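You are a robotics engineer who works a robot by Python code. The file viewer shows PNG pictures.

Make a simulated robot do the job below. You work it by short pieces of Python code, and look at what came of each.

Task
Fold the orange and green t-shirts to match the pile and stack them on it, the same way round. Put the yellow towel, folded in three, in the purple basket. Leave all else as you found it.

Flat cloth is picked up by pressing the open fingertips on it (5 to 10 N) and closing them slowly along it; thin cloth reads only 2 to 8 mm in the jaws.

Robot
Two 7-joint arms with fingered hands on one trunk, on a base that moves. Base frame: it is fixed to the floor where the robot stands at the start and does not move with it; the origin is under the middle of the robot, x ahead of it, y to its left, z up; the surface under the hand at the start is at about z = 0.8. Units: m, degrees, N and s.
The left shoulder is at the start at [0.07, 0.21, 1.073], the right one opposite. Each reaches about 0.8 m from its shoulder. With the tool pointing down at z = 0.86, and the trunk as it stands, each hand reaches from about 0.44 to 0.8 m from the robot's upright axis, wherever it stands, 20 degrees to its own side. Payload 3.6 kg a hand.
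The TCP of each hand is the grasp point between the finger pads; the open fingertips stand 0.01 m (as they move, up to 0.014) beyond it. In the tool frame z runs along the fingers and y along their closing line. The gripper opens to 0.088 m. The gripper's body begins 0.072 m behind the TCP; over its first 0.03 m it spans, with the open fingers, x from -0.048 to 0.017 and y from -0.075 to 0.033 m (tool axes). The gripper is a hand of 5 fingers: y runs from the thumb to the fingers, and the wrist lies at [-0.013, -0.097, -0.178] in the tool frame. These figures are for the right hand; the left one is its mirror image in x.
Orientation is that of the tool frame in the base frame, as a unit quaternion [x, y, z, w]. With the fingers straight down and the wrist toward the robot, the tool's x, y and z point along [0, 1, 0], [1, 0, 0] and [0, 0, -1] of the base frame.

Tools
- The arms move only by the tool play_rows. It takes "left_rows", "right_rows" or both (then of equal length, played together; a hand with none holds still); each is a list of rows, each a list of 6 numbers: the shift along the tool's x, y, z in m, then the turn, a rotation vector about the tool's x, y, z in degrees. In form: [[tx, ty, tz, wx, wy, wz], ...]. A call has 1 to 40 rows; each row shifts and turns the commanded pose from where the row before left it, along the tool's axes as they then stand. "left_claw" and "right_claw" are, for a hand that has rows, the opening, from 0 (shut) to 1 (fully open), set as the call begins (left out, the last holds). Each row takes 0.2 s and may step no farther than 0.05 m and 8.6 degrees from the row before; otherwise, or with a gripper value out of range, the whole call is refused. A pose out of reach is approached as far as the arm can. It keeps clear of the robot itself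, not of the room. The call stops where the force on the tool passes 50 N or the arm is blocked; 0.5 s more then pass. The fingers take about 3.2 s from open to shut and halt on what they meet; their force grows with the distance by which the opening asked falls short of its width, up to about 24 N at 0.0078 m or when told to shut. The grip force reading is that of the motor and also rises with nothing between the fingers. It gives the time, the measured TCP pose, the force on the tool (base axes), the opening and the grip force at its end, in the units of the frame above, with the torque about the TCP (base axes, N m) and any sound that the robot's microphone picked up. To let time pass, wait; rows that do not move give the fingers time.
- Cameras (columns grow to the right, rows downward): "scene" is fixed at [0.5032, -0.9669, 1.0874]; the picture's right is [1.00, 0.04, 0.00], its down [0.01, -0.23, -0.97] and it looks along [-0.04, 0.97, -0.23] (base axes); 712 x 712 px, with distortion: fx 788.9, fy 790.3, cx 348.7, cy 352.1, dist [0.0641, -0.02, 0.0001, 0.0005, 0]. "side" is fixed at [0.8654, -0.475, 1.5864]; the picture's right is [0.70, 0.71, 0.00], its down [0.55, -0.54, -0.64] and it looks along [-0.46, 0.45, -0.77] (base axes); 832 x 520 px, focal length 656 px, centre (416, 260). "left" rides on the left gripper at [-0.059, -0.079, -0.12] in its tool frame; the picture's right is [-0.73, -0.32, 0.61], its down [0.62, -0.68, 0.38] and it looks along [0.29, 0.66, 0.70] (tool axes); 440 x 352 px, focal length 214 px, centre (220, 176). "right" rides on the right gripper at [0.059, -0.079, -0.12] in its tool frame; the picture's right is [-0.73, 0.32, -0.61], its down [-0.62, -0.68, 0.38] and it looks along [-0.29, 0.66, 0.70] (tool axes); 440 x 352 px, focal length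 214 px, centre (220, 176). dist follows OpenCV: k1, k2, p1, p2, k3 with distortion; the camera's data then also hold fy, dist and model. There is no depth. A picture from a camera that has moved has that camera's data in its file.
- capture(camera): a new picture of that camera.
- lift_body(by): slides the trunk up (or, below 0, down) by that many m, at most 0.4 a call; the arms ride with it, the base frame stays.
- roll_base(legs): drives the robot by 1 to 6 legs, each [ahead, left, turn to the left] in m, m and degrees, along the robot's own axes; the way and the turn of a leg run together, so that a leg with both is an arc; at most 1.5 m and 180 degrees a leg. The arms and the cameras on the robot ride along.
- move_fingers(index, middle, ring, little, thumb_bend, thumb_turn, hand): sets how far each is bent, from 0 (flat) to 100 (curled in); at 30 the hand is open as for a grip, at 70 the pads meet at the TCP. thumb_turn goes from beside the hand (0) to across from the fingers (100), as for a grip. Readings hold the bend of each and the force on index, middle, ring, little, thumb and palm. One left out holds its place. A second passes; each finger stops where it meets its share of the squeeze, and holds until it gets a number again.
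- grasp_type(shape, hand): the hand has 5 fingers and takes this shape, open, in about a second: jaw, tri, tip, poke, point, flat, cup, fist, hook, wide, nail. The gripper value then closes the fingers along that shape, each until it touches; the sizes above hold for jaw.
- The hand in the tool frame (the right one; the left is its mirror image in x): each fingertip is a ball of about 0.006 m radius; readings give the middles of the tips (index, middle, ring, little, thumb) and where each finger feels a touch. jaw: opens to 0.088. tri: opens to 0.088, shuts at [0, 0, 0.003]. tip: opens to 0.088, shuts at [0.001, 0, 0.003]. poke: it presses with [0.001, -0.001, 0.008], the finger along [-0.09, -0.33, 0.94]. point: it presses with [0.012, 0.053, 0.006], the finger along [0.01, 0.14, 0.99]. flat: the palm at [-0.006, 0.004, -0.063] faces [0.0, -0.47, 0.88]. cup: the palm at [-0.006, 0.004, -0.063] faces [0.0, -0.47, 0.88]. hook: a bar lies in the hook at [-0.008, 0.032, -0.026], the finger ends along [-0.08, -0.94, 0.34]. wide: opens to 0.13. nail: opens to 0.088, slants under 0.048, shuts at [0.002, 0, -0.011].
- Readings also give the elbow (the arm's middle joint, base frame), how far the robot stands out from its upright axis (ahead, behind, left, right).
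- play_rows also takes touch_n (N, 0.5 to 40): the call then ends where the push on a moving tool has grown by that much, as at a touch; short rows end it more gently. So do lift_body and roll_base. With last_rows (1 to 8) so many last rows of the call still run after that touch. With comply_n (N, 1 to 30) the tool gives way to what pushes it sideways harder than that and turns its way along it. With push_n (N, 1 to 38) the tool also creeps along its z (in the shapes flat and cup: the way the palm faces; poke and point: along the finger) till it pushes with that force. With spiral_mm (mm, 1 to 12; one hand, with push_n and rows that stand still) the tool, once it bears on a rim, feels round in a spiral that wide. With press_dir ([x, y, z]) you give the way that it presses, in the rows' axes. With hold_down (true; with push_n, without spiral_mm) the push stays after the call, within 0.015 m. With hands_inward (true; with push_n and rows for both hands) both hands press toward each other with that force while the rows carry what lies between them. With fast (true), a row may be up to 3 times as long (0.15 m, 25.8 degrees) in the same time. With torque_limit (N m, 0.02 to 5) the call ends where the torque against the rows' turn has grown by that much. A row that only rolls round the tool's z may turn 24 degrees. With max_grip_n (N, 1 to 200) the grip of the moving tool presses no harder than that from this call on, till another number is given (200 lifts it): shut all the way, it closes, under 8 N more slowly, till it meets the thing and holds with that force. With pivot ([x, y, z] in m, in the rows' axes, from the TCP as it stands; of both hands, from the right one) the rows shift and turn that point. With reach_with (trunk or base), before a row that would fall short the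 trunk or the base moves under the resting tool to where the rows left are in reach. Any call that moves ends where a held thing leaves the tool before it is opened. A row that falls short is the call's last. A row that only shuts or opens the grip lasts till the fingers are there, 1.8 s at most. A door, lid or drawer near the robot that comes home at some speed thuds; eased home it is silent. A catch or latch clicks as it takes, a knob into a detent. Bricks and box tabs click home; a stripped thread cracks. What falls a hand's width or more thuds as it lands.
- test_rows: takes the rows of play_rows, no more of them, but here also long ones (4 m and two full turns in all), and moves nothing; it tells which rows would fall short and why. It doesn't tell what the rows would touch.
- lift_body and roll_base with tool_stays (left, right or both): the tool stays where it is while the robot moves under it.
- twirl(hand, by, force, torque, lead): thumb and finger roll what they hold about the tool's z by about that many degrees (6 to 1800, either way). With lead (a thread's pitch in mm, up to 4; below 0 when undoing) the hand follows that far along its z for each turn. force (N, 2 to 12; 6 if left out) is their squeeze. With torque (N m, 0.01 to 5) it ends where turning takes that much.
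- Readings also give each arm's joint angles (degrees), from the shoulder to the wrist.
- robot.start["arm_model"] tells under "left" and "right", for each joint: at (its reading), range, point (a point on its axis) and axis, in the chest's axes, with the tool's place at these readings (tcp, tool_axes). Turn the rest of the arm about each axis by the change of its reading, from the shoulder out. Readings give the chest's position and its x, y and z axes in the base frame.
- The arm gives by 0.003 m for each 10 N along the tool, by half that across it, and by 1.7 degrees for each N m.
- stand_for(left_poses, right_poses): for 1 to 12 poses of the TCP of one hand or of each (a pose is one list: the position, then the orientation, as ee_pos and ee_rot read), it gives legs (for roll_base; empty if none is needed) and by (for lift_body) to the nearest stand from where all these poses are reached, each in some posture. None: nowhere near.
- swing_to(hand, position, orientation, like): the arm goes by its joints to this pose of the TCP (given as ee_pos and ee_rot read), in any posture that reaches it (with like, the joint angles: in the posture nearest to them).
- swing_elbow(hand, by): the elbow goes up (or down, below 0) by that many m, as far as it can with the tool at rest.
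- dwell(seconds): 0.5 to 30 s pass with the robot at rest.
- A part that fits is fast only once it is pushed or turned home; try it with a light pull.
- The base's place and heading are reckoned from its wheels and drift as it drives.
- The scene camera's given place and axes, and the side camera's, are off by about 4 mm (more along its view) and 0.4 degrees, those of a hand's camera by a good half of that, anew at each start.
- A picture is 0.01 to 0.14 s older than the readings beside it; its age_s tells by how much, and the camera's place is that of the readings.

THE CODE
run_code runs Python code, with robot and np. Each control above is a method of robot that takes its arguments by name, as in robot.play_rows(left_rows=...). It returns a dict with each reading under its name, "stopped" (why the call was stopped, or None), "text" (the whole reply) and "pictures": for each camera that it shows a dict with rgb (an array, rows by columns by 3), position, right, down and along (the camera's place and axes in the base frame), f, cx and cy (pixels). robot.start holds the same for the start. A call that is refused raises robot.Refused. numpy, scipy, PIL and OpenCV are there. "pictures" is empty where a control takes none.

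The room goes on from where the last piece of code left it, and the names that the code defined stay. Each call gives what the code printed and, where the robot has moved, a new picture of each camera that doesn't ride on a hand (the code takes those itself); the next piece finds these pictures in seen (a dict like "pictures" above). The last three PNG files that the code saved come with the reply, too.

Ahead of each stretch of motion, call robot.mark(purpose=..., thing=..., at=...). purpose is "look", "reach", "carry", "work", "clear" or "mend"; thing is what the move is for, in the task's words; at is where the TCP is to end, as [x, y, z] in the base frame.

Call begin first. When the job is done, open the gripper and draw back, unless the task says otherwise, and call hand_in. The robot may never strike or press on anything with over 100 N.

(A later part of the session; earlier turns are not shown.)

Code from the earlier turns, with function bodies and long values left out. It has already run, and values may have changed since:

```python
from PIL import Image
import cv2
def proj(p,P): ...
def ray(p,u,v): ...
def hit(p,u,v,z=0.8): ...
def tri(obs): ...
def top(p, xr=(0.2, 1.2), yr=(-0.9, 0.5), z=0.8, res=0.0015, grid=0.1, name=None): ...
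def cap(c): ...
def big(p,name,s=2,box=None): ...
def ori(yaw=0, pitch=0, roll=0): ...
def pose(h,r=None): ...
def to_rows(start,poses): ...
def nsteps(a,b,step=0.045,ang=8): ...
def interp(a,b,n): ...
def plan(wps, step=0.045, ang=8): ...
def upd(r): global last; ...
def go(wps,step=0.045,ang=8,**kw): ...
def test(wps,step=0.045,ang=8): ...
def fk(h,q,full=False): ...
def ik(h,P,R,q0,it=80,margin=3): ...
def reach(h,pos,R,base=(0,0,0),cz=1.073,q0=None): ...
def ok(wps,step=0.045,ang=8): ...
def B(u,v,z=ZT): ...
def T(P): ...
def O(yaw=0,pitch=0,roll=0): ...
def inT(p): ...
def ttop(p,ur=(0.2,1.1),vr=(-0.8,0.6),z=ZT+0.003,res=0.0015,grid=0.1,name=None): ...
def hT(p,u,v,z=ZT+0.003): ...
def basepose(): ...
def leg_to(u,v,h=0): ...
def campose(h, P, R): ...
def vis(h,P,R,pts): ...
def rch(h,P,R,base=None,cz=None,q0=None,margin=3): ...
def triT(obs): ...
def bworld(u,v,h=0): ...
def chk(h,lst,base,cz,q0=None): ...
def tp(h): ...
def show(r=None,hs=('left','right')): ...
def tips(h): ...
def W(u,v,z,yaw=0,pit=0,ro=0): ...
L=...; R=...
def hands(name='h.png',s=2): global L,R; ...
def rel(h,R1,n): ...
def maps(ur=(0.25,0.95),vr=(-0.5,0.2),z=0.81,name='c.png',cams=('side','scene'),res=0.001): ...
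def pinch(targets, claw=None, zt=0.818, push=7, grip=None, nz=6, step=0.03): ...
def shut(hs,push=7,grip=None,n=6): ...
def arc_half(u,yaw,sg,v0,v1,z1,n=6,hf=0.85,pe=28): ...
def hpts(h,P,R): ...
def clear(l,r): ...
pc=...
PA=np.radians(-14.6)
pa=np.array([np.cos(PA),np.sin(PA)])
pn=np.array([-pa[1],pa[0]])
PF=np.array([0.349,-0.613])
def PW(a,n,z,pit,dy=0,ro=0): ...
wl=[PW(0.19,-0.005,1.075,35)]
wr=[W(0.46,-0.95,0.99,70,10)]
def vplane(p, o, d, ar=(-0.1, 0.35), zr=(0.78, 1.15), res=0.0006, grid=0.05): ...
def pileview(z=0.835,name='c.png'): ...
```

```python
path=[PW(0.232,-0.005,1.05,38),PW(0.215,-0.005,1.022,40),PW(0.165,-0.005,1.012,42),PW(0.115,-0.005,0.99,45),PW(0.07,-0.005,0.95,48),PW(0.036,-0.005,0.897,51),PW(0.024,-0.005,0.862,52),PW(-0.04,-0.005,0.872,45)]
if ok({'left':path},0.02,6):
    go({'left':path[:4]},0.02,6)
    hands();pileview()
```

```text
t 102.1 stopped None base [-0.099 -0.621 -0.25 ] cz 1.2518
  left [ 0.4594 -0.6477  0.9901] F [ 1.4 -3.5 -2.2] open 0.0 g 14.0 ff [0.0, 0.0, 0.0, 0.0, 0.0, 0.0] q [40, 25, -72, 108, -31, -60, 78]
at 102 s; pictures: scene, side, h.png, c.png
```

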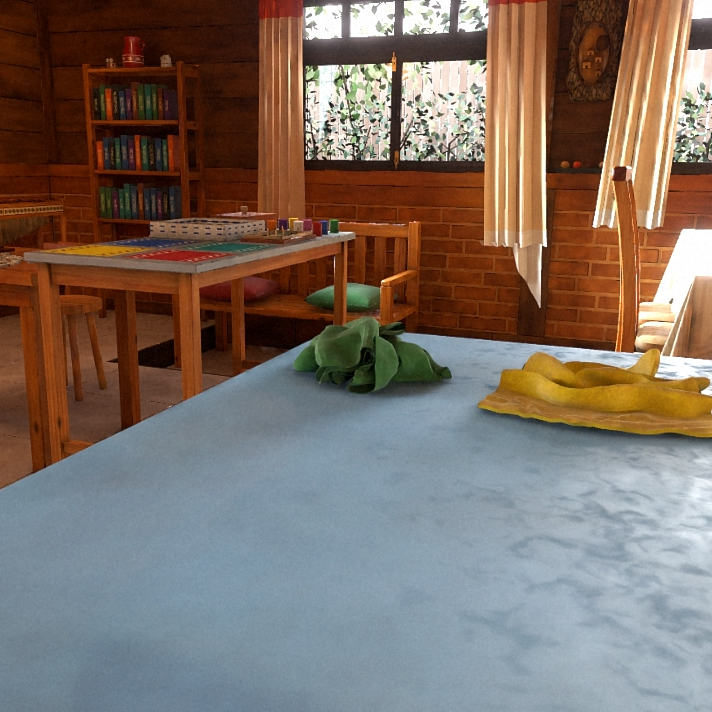

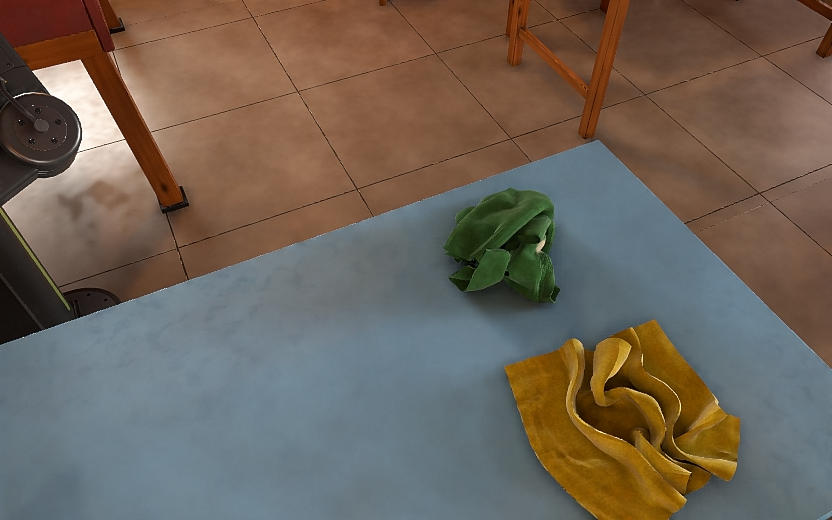

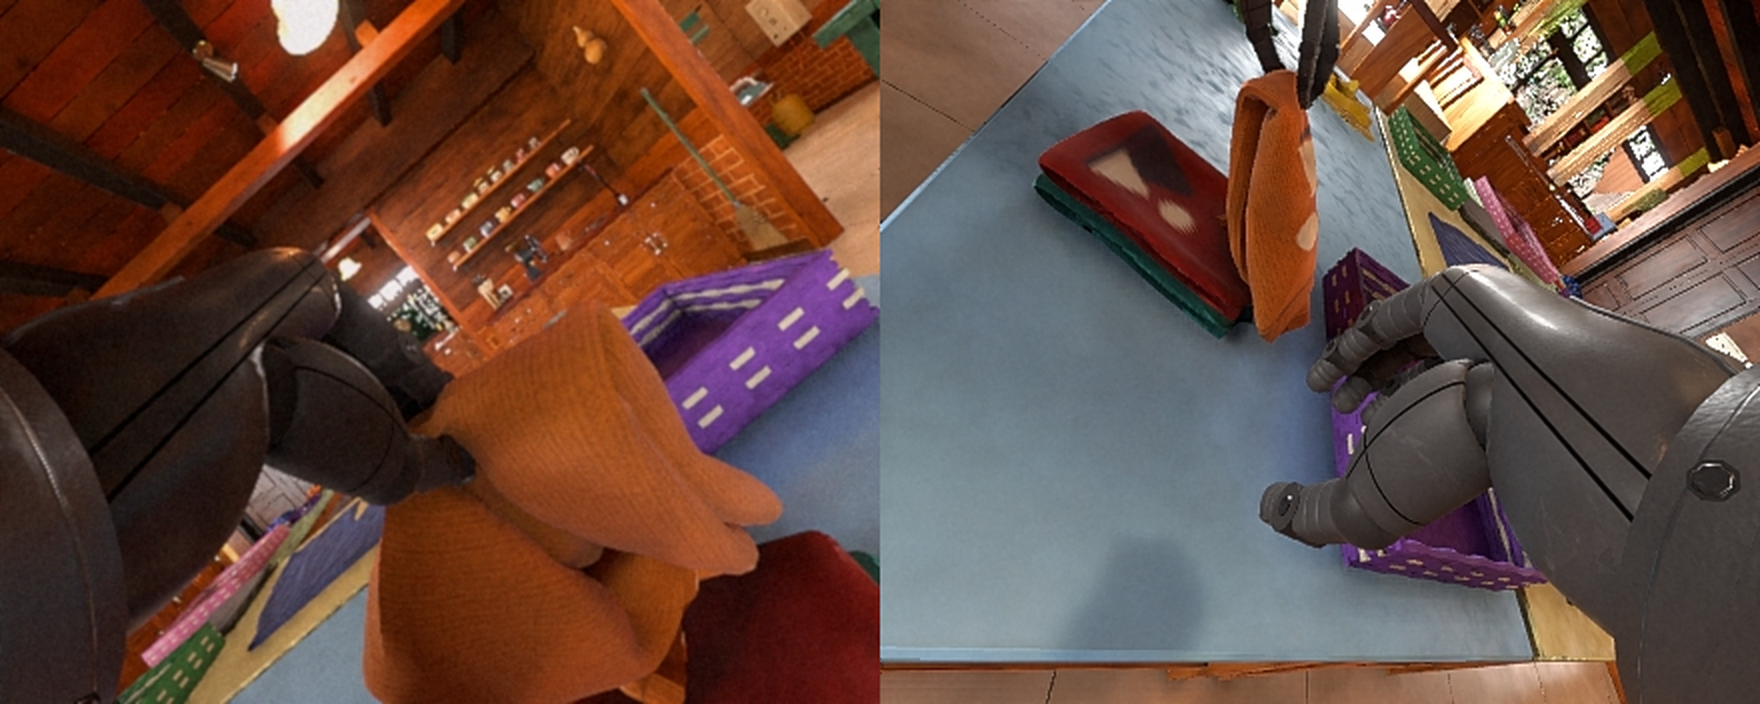

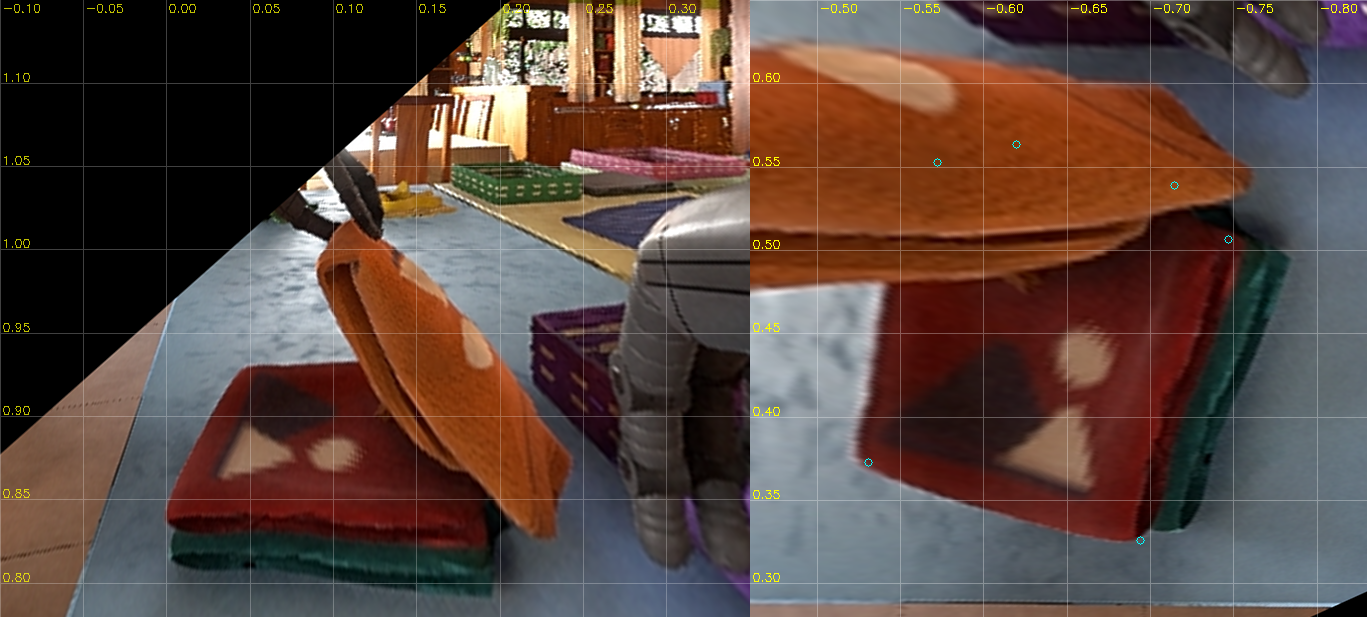

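```python
big(L,'a.png',4,(170,140,440,352));big(R,'b.png',6,(120,20,260,190))
```

```text
at 102 s; pictures: a.png, b.png
```

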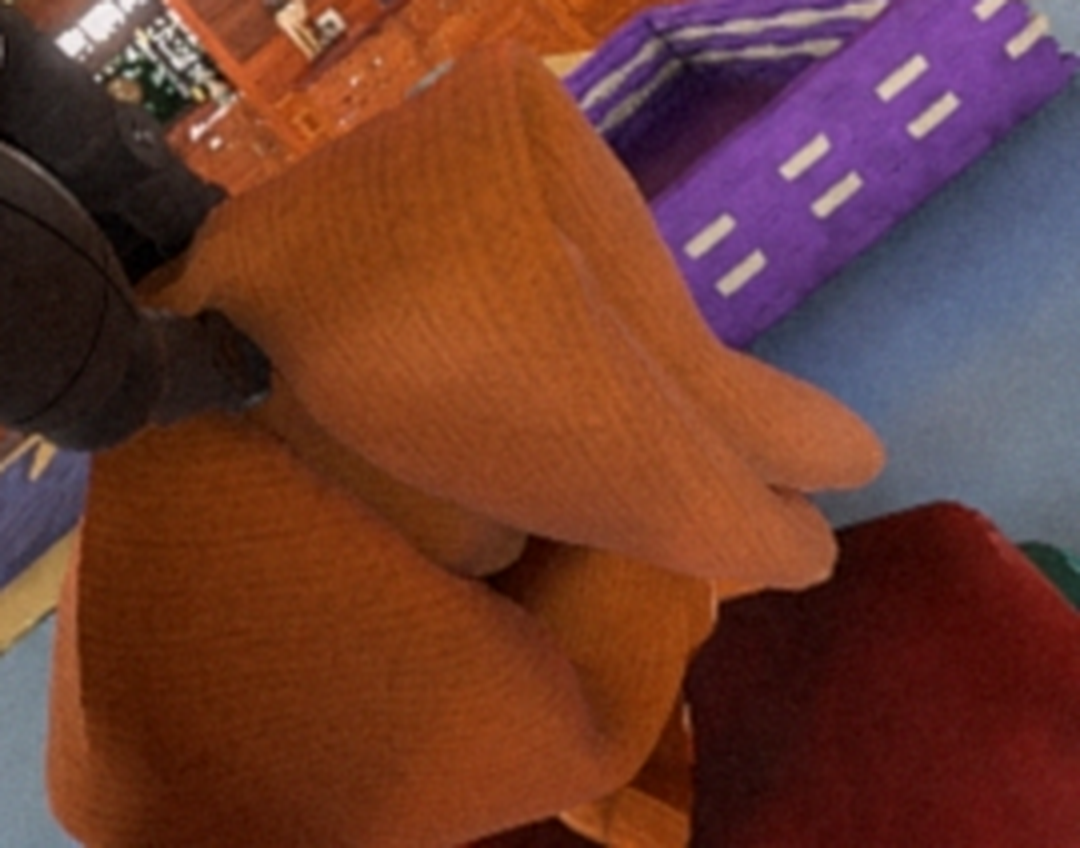

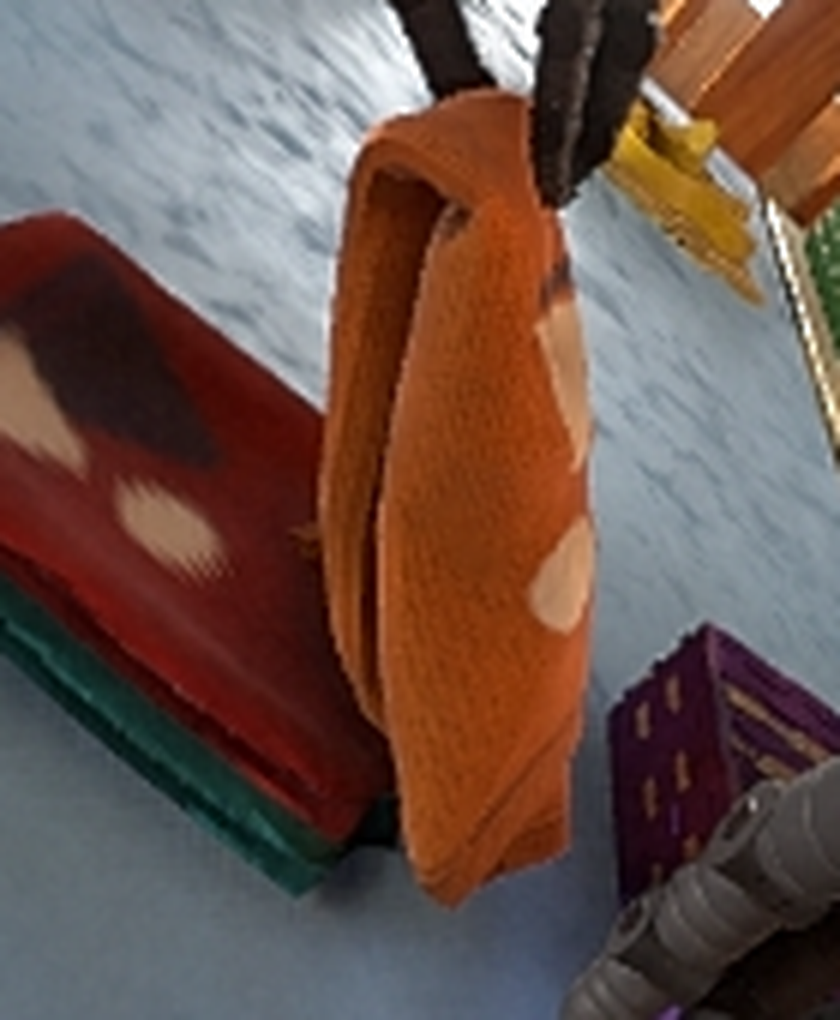

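```python
p2=[PW(0.15,-0.005,1.035,43),PW(0.20,-0.005,1.068,42),PW(0.255,-0.005,1.06,44),PW(0.275,-0.005,1.035,46)]
if ok({'left':p2},0.025,6):
    robot.mark(purpose='mend',thing='orange t-shirt, hem corner curled under',at=list(p2[-1][0]))
    go({'left':p2},0.025,6)
    hands();pileview()
```

```text
t 105.1 stopped None base [-0.099 -0.621 -0.25 ] cz 1.2526
  left [ 0.6144 -0.6868  1.0341] F [ 1.8 -1.9 -2.5] open 0.0 g 14.2 ff [0.1, 0.1, 0.0, 0.1, 0.1, 0.0] q [56, 8, -67, 70, -23, -41, 77]
at 105 s; pictures: scene, side, h.png, c.png
```

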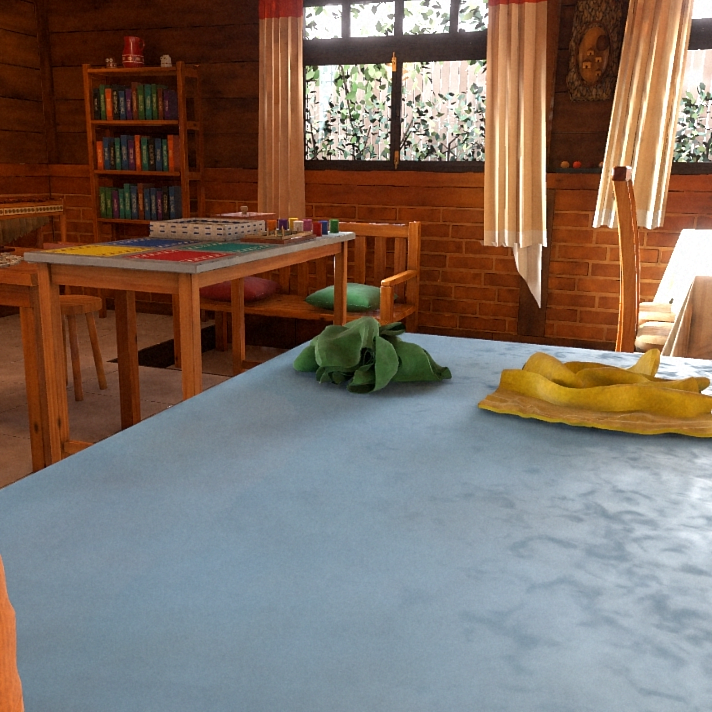

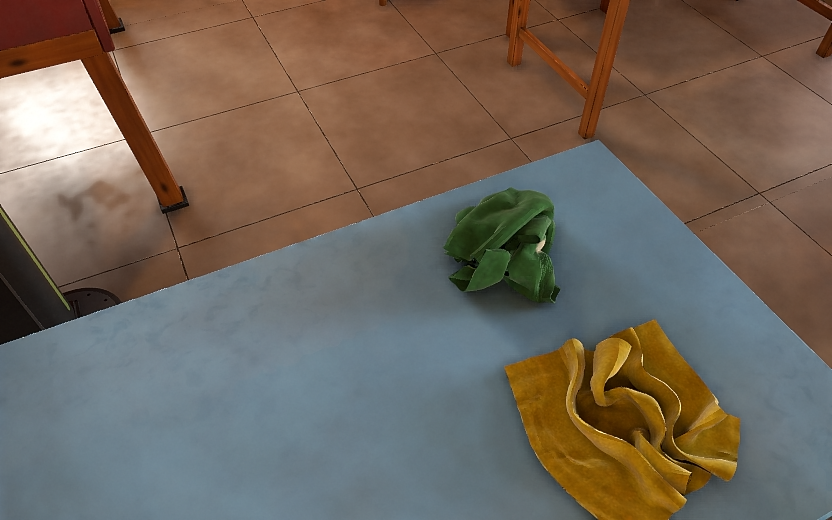

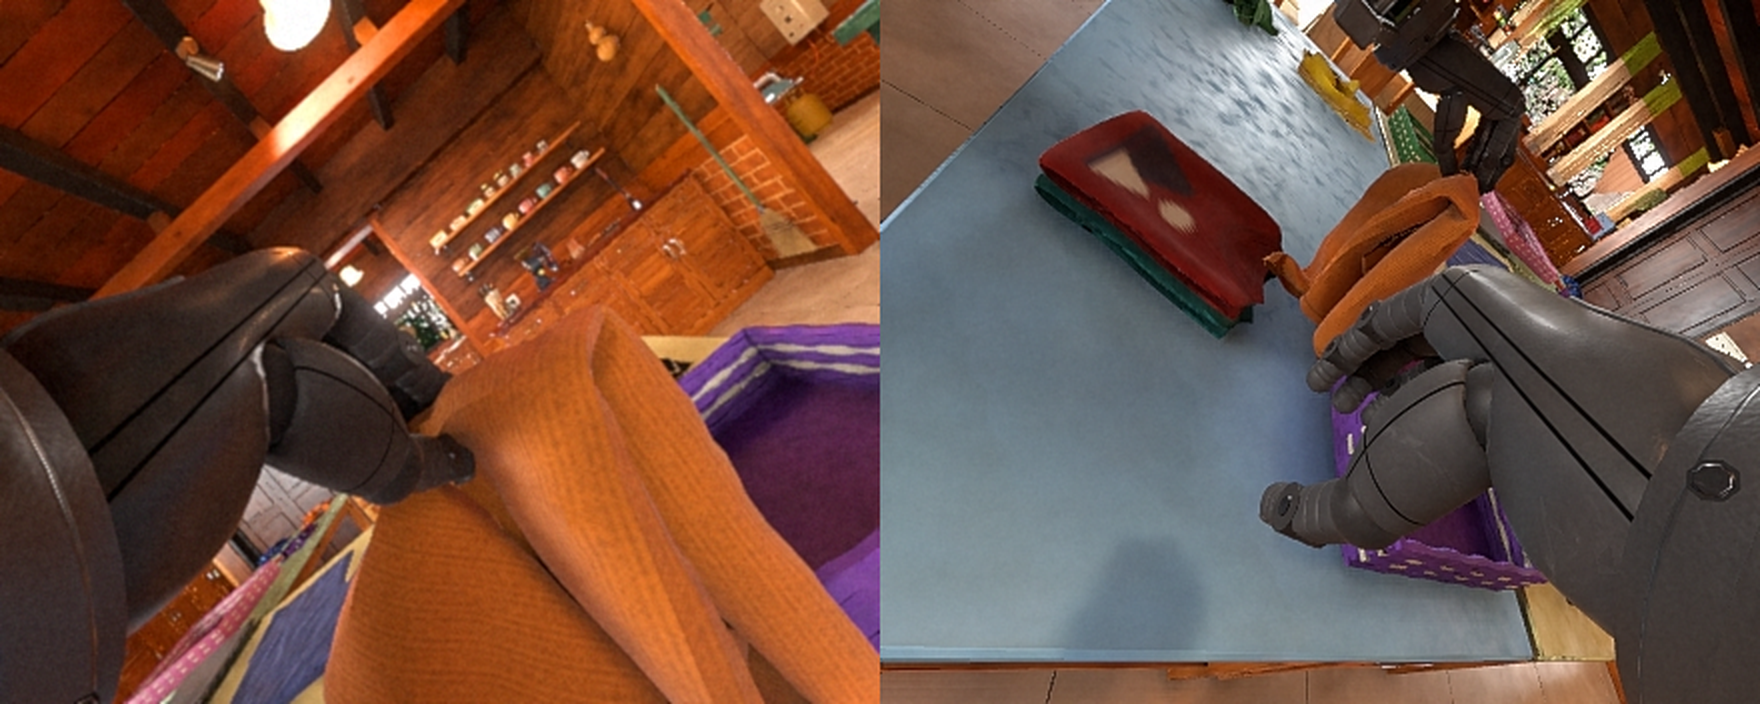

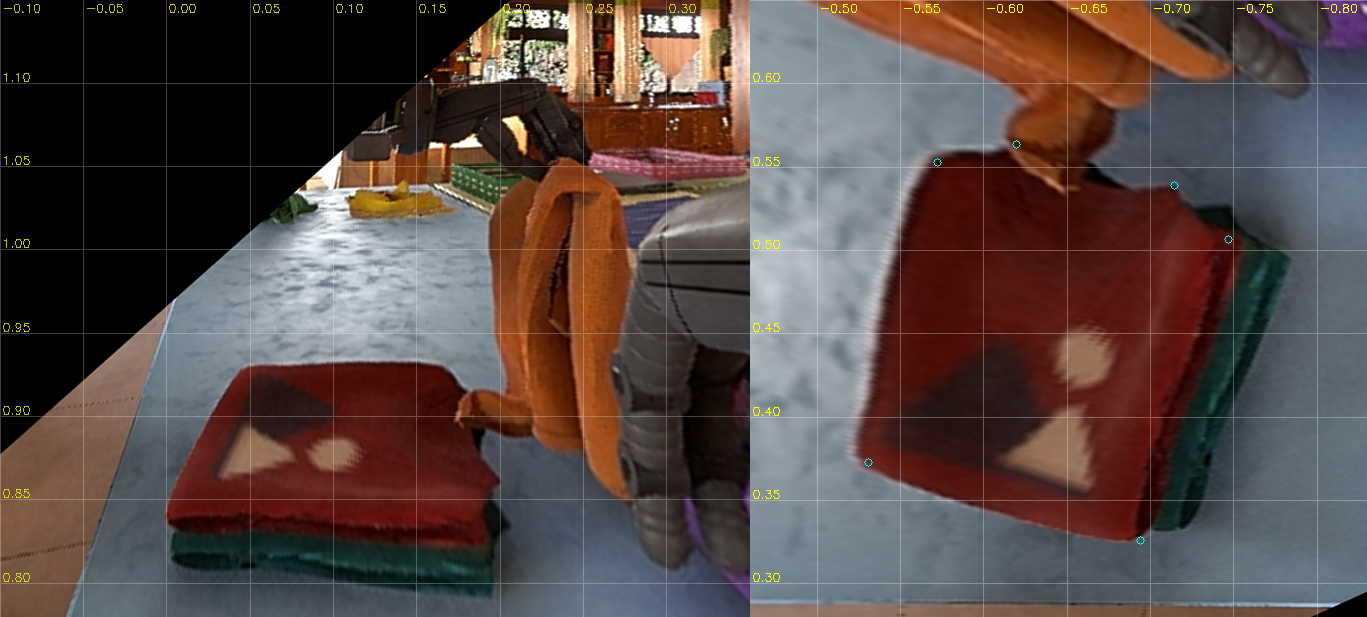

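```python
p2=[PW(0.29,-0.005,1.085,46)]
if ok({'left':p2},0.025,6):
    go({'left':p2},0.025,6)
    hands()
    a=vplane(R,PF+0.02*pn,pa,ar=(0,0.45));Image.fromarray(a).save('c.png');big(R,'b.png',6,(150,20,320,190))
```

```text
t 106.3 stopped None base [-0.099 -0.621 -0.25 ] cz 1.2526
  left [ 0.6286 -0.6905  1.0851] F [ 1.3 -2.  -3.2] open 0.0 g 14.6 ff [0.1, 0.0, 0.0, 0.0, 0.0, 0.0] q [62, 7, -65, 70, -15, -43, 71]
at 107 s; pictures: scene, side, h.png, c.png, b.png
```

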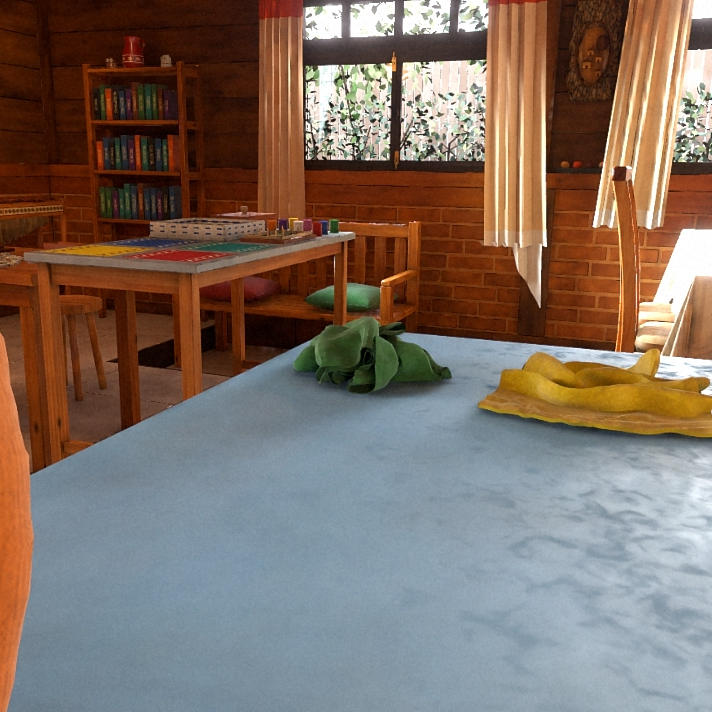

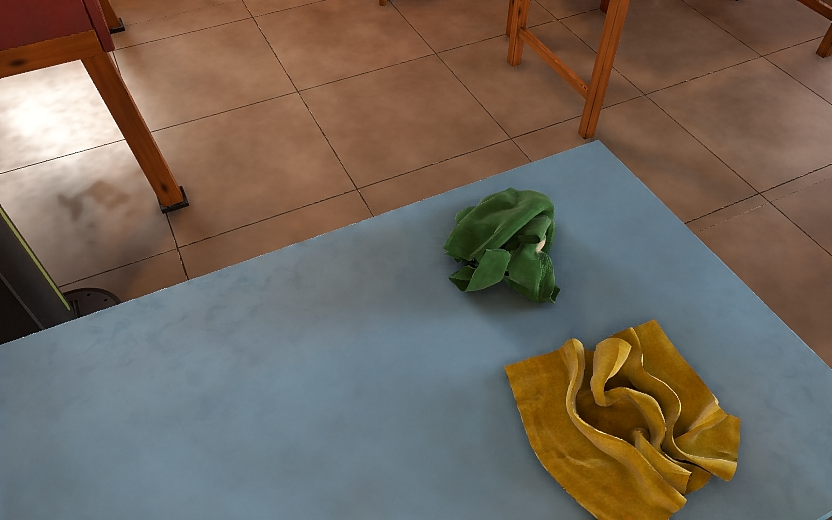

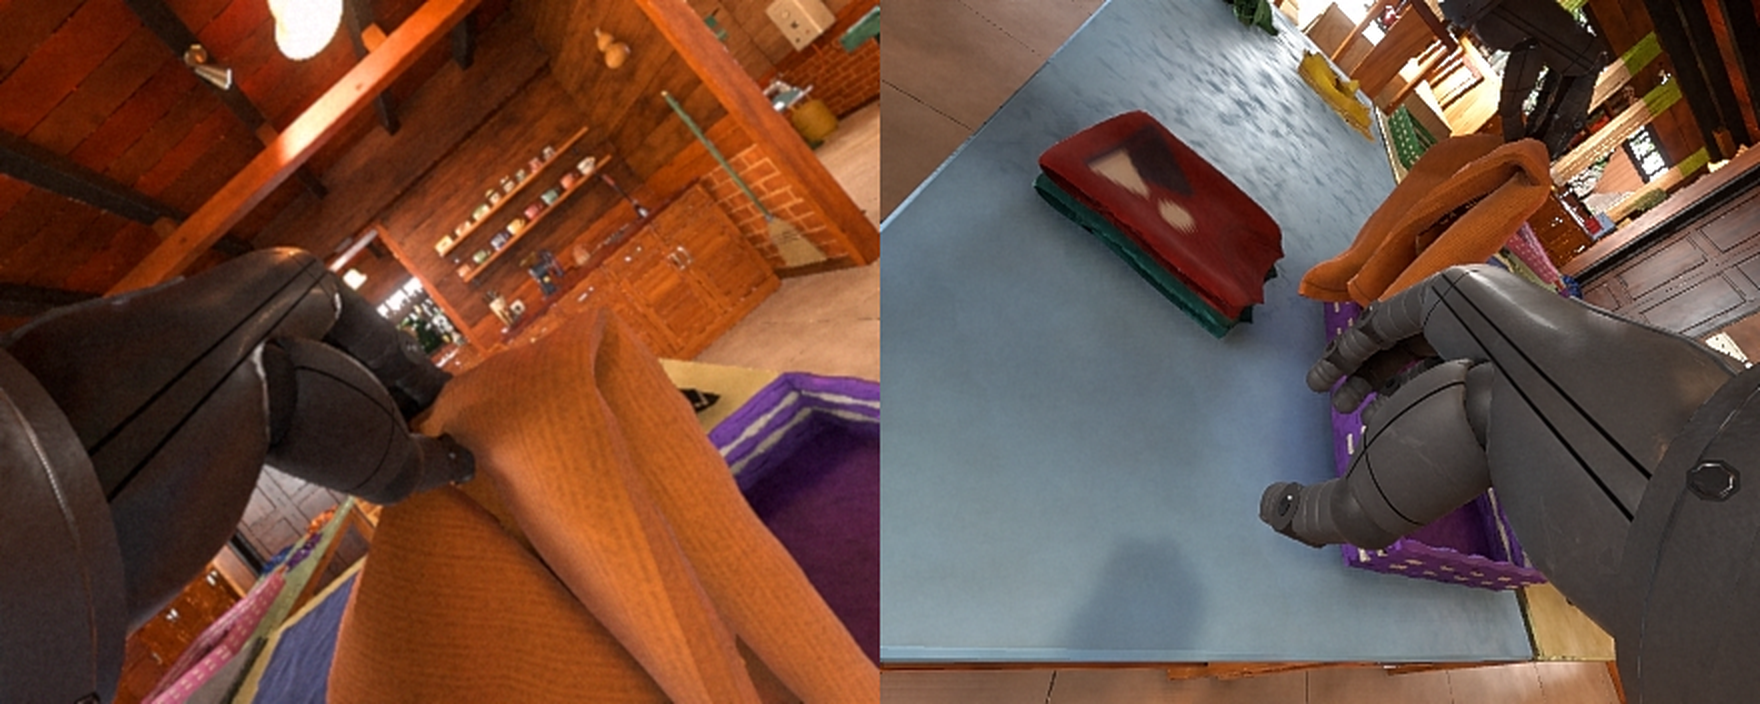

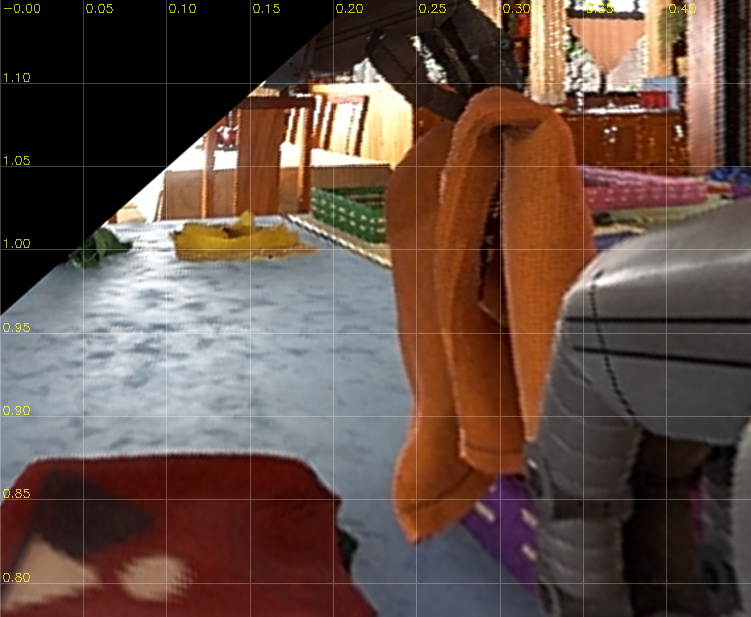

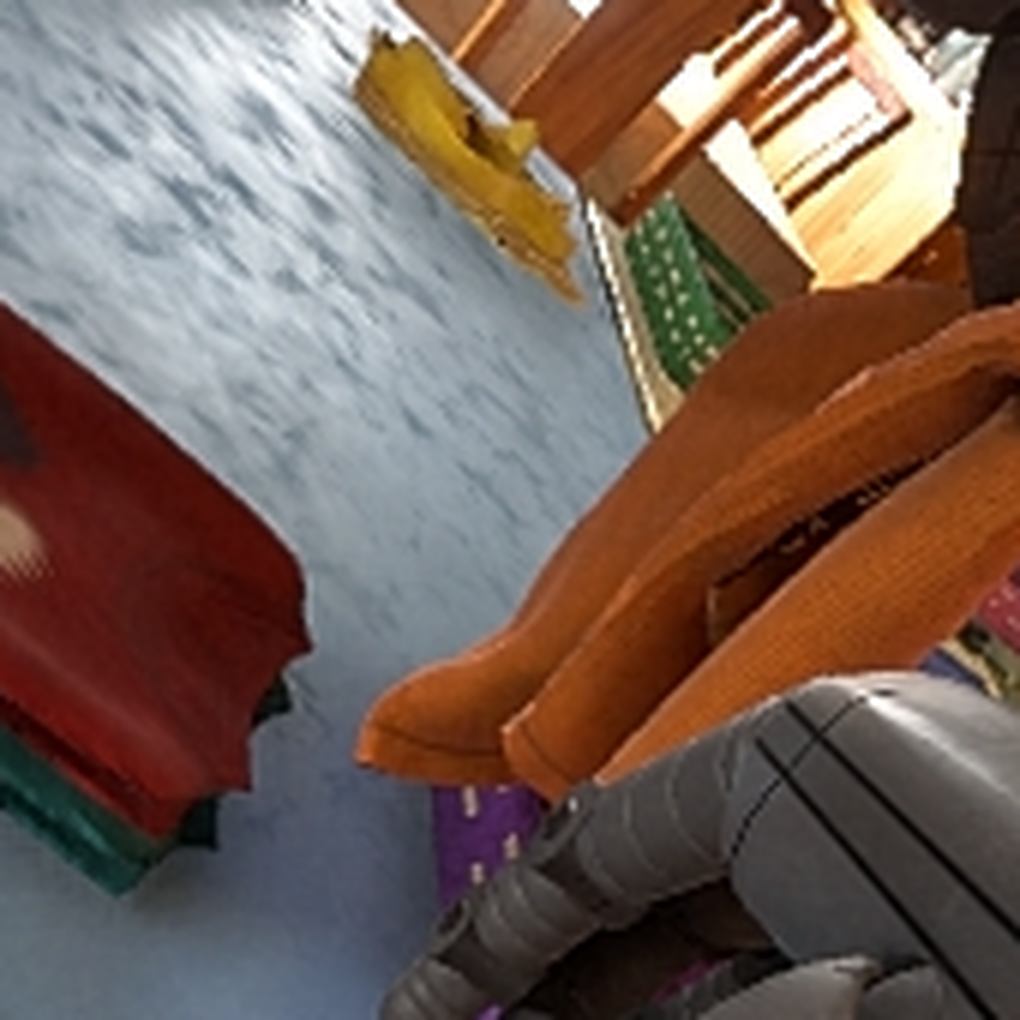

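```python
path=[PW(0.272,-0.004,1.066,46),PW(0.22,-0.004,1.056,46),PW(0.16,-0.004,1.038,46),PW(0.105,-0.004,1.0,47),PW(0.062,-0.004,0.952,49),PW(0.036,-0.004,0.9,51),PW(0.026,-0.004,0.868,52)]
if ok({'left':path},0.02,6):
    robot.mark(purpose='carry',thing='folded orange t-shirt onto the pile',at=list(path[-1][0]))
    go({'left':path[:4]},0.02,6)
    hands();pileview()
```

```text
t 110.6 stopped None base [-0.099 -0.621 -0.25 ] cz 1.2522
  left [ 0.4493 -0.6434  1.0002] F [ 1.4 -2.  -3.1] open 0.0 g 14.0 ff [0.1, 0.0, 0.0, 0.0, 0.0, 0.0] q [39, 26, -72, 111, -34, -61, 78]
at 111 s; pictures: scene, side, h.png, c.png
```

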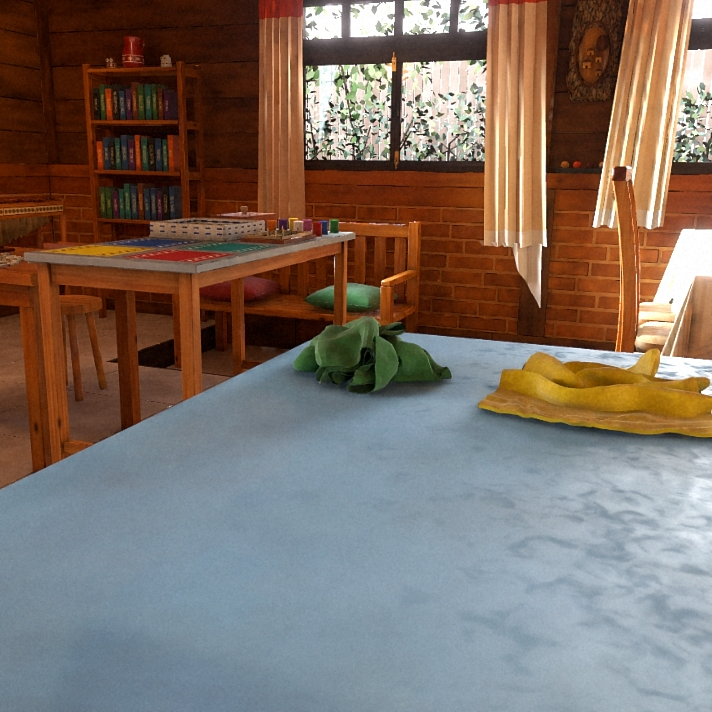

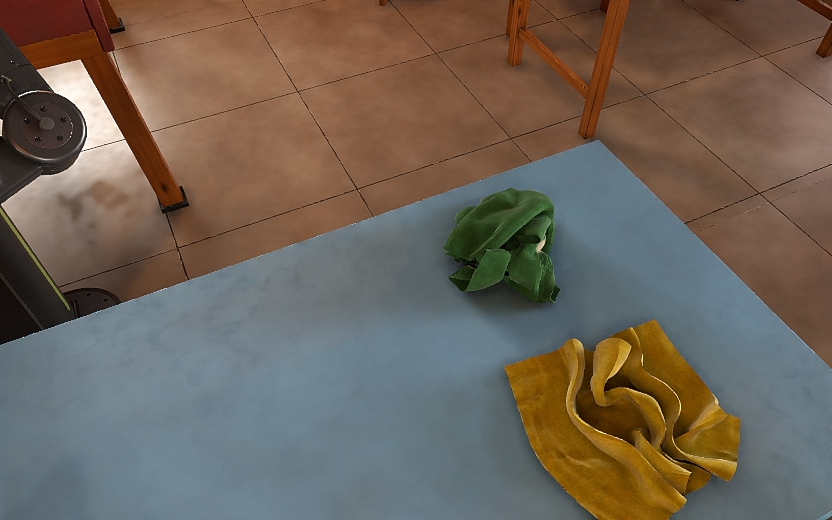

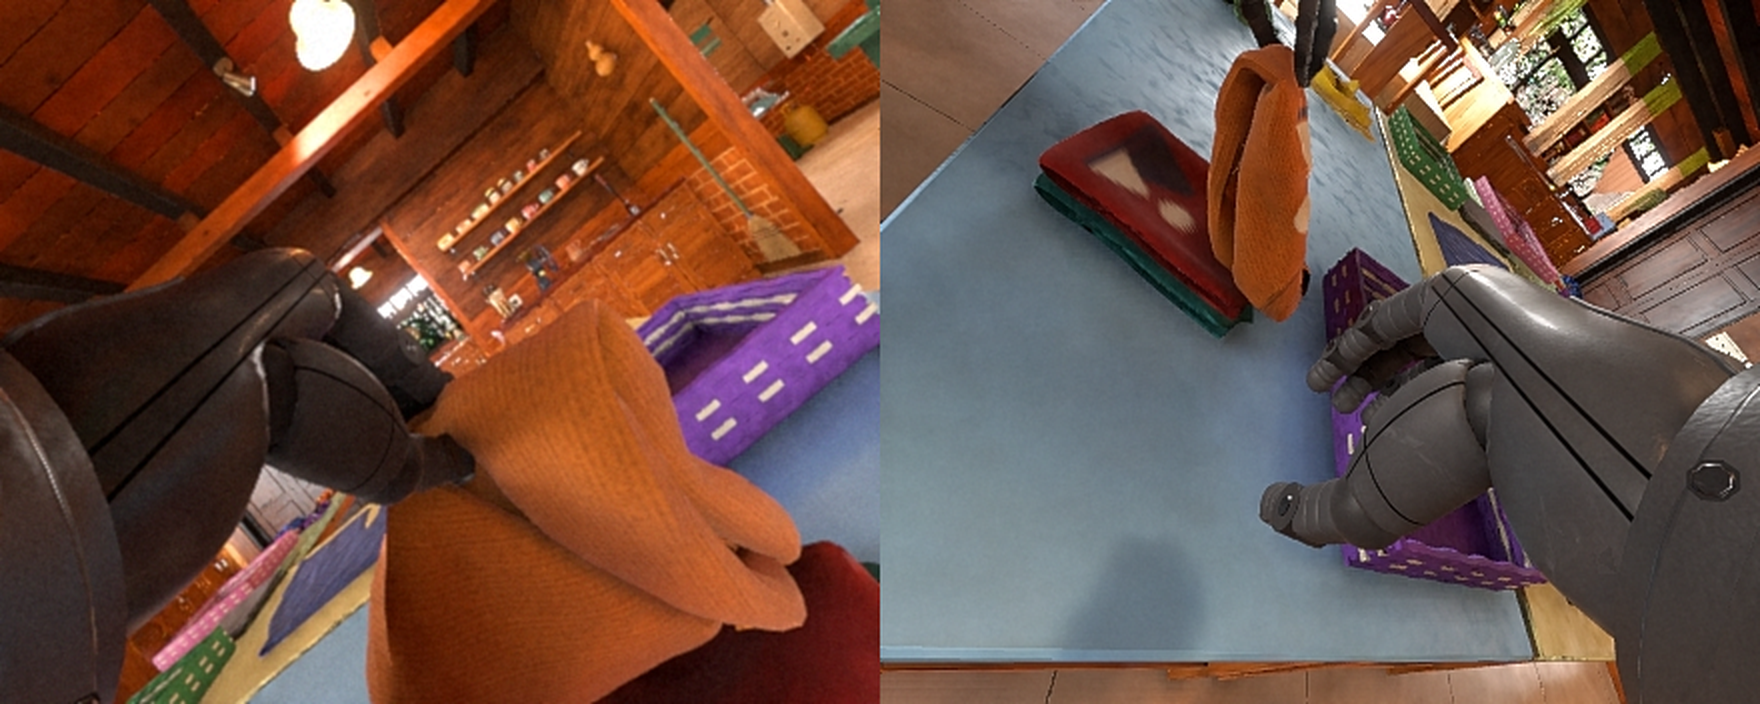

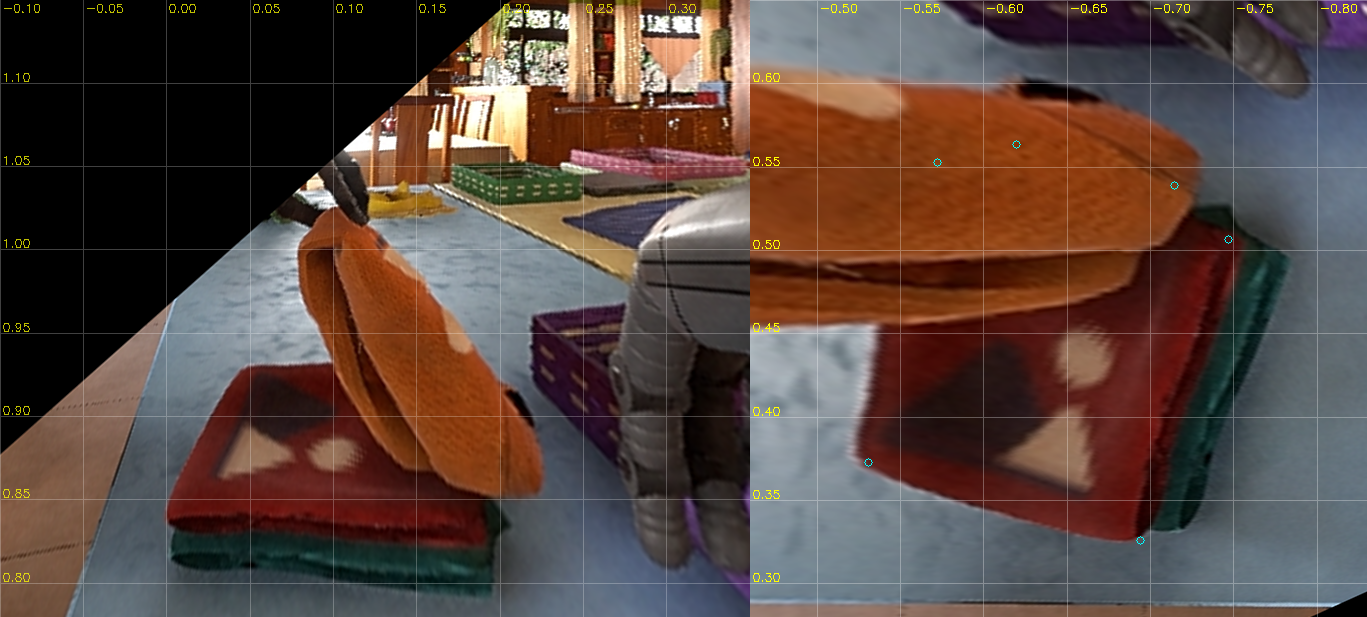

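```python
go({'left':path[4:]},0.02,6)
hands();pileview(0.855)
```

```text
t 113.0 stopped None base [-0.099 -0.621 -0.25 ] cz 1.2522
  left [ 0.3732 -0.6237  0.8682] F [ 1.8 -3.3 -0.5] open 0.0 g 14.2 ff [0.0, 0.0, 0.1, 0.0, 0.0, 0.1] q [23, 28, -80, 99, -69, -60, 105]
at 114 s; pictures: scene, side, h.png, c.png
```

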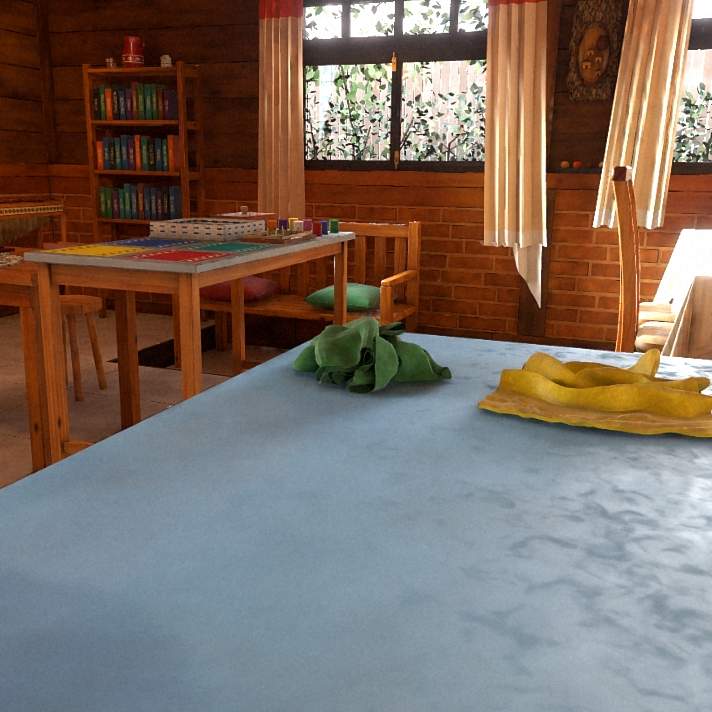

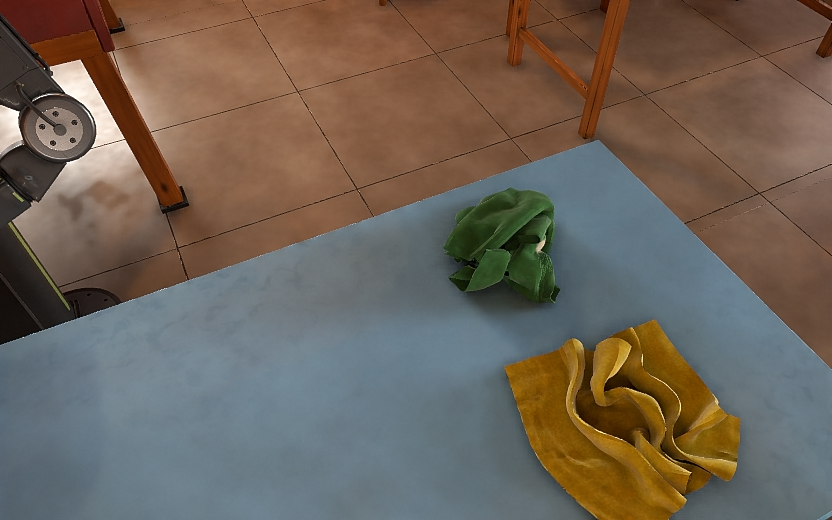

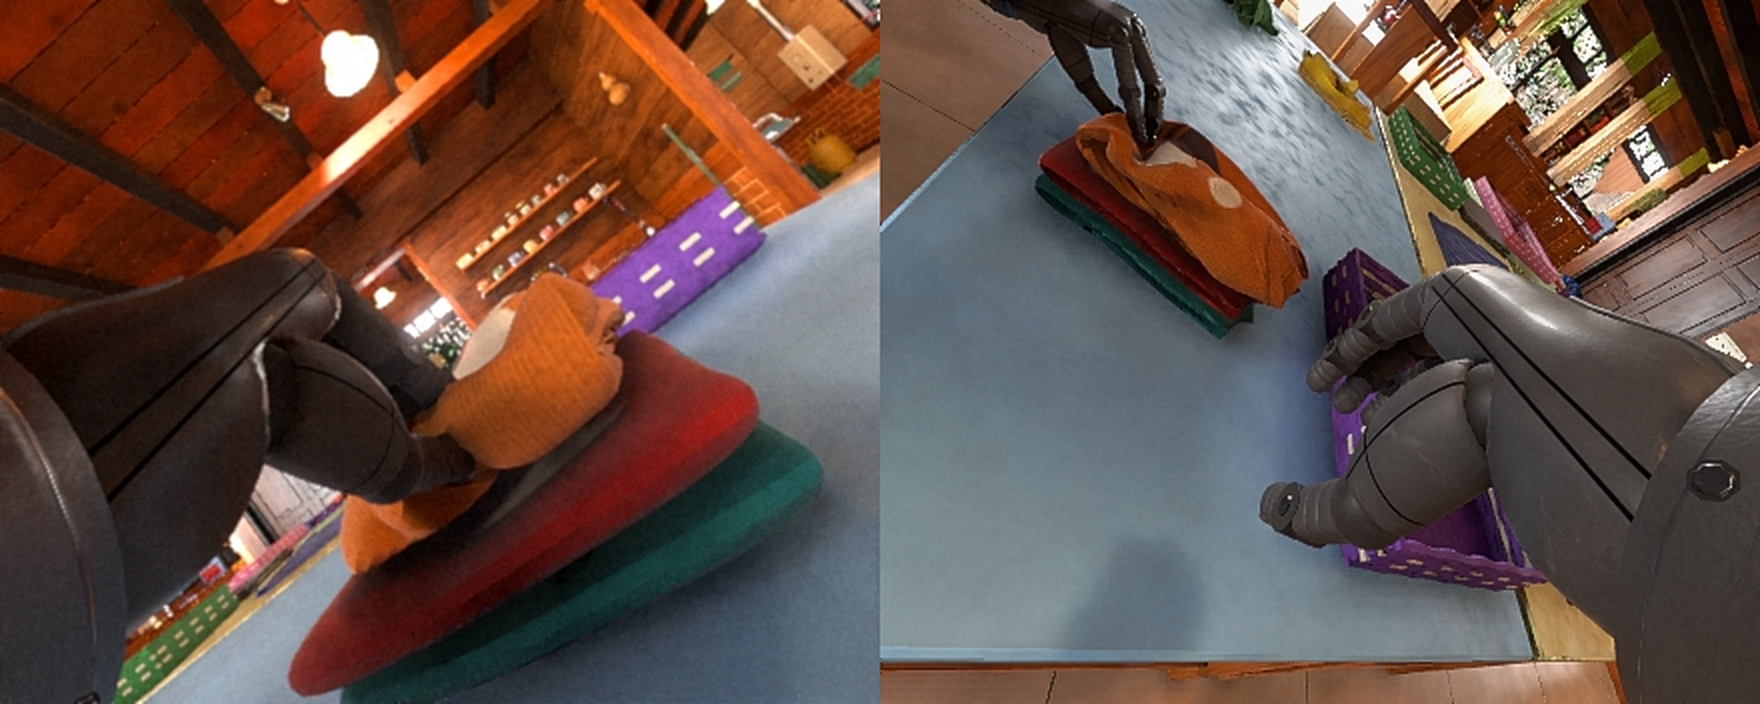

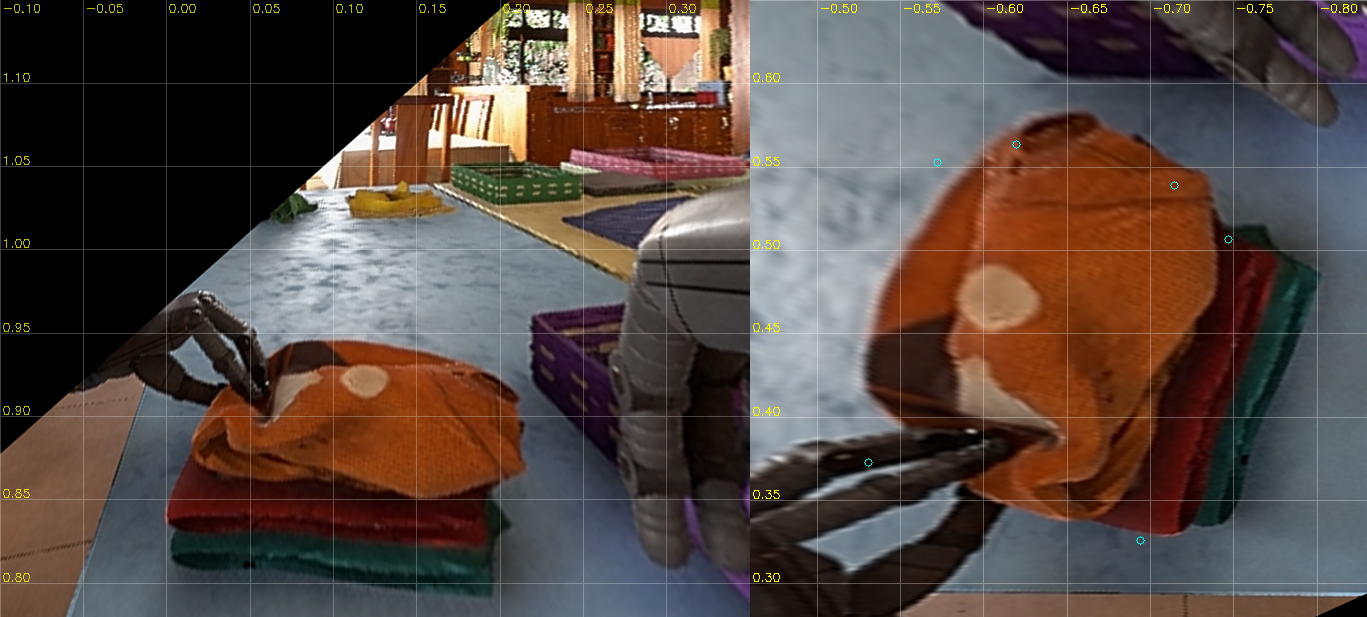

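```python
go({'left':[PW(0.014,-0.004,0.862,54)]},0.006,6)
robot.mark(purpose='clear',thing='orange t-shirt',at=list(PW(-0.05,0.05,0.98,10)[0]))
go({'left':[PW(0.008,-0.004,0.868,54)]},0.002,6,left_claw=0.35)
w={'left':[PW(-0.04,-0.004,0.88,50),PW(-0.05,0.03,0.94,30),W(0.33,-0.52,1.0,-10,0)]}
if ok(w,0.03): go(w,0.03)
hands();pileview(0.86)
ttop(L,(0.28,0.65),(-0.83,-0.46),z=0.86,res=0.0006,grid=0.05,name='d.png');
```

```text
t 115.3 stopped None base [-0.099 -0.621 -0.25 ] cz 1.2522
  left [ 0.3627 -0.6205  0.8617] F [ 3.3 -3.8  0.6] open 0.0 g 14.1 ff [0.1, 0.0, 0.1, 0.0, 0.1, 0.0] q [21, 28, -81, 98, -74, -61, 108]
t 117.0 stopped None base [-0.099 -0.621 -0.25 ] cz 1.2522
  left [ 0.3553 -0.6184  0.8678] F [ 2.  -3.8 -0.9] open 0.033 g 0.1 ff [0.1, 0.0, 0.1, 0.0, 1.6, 0.0] q [21, 29, -81, 100, -73, -61, 106]
left hand would fall short: row 7, 8, 9 (row 7: joint 6 at its end (1 is at the shoulder); short by 0.008 m and 3.0 degrees; another posture of the arm reaches the last pose; with reach_with the robot looks for a place from which the rows are in reach)
at 117 s; pictures: scene, side, h.png, c.png, d.png
```

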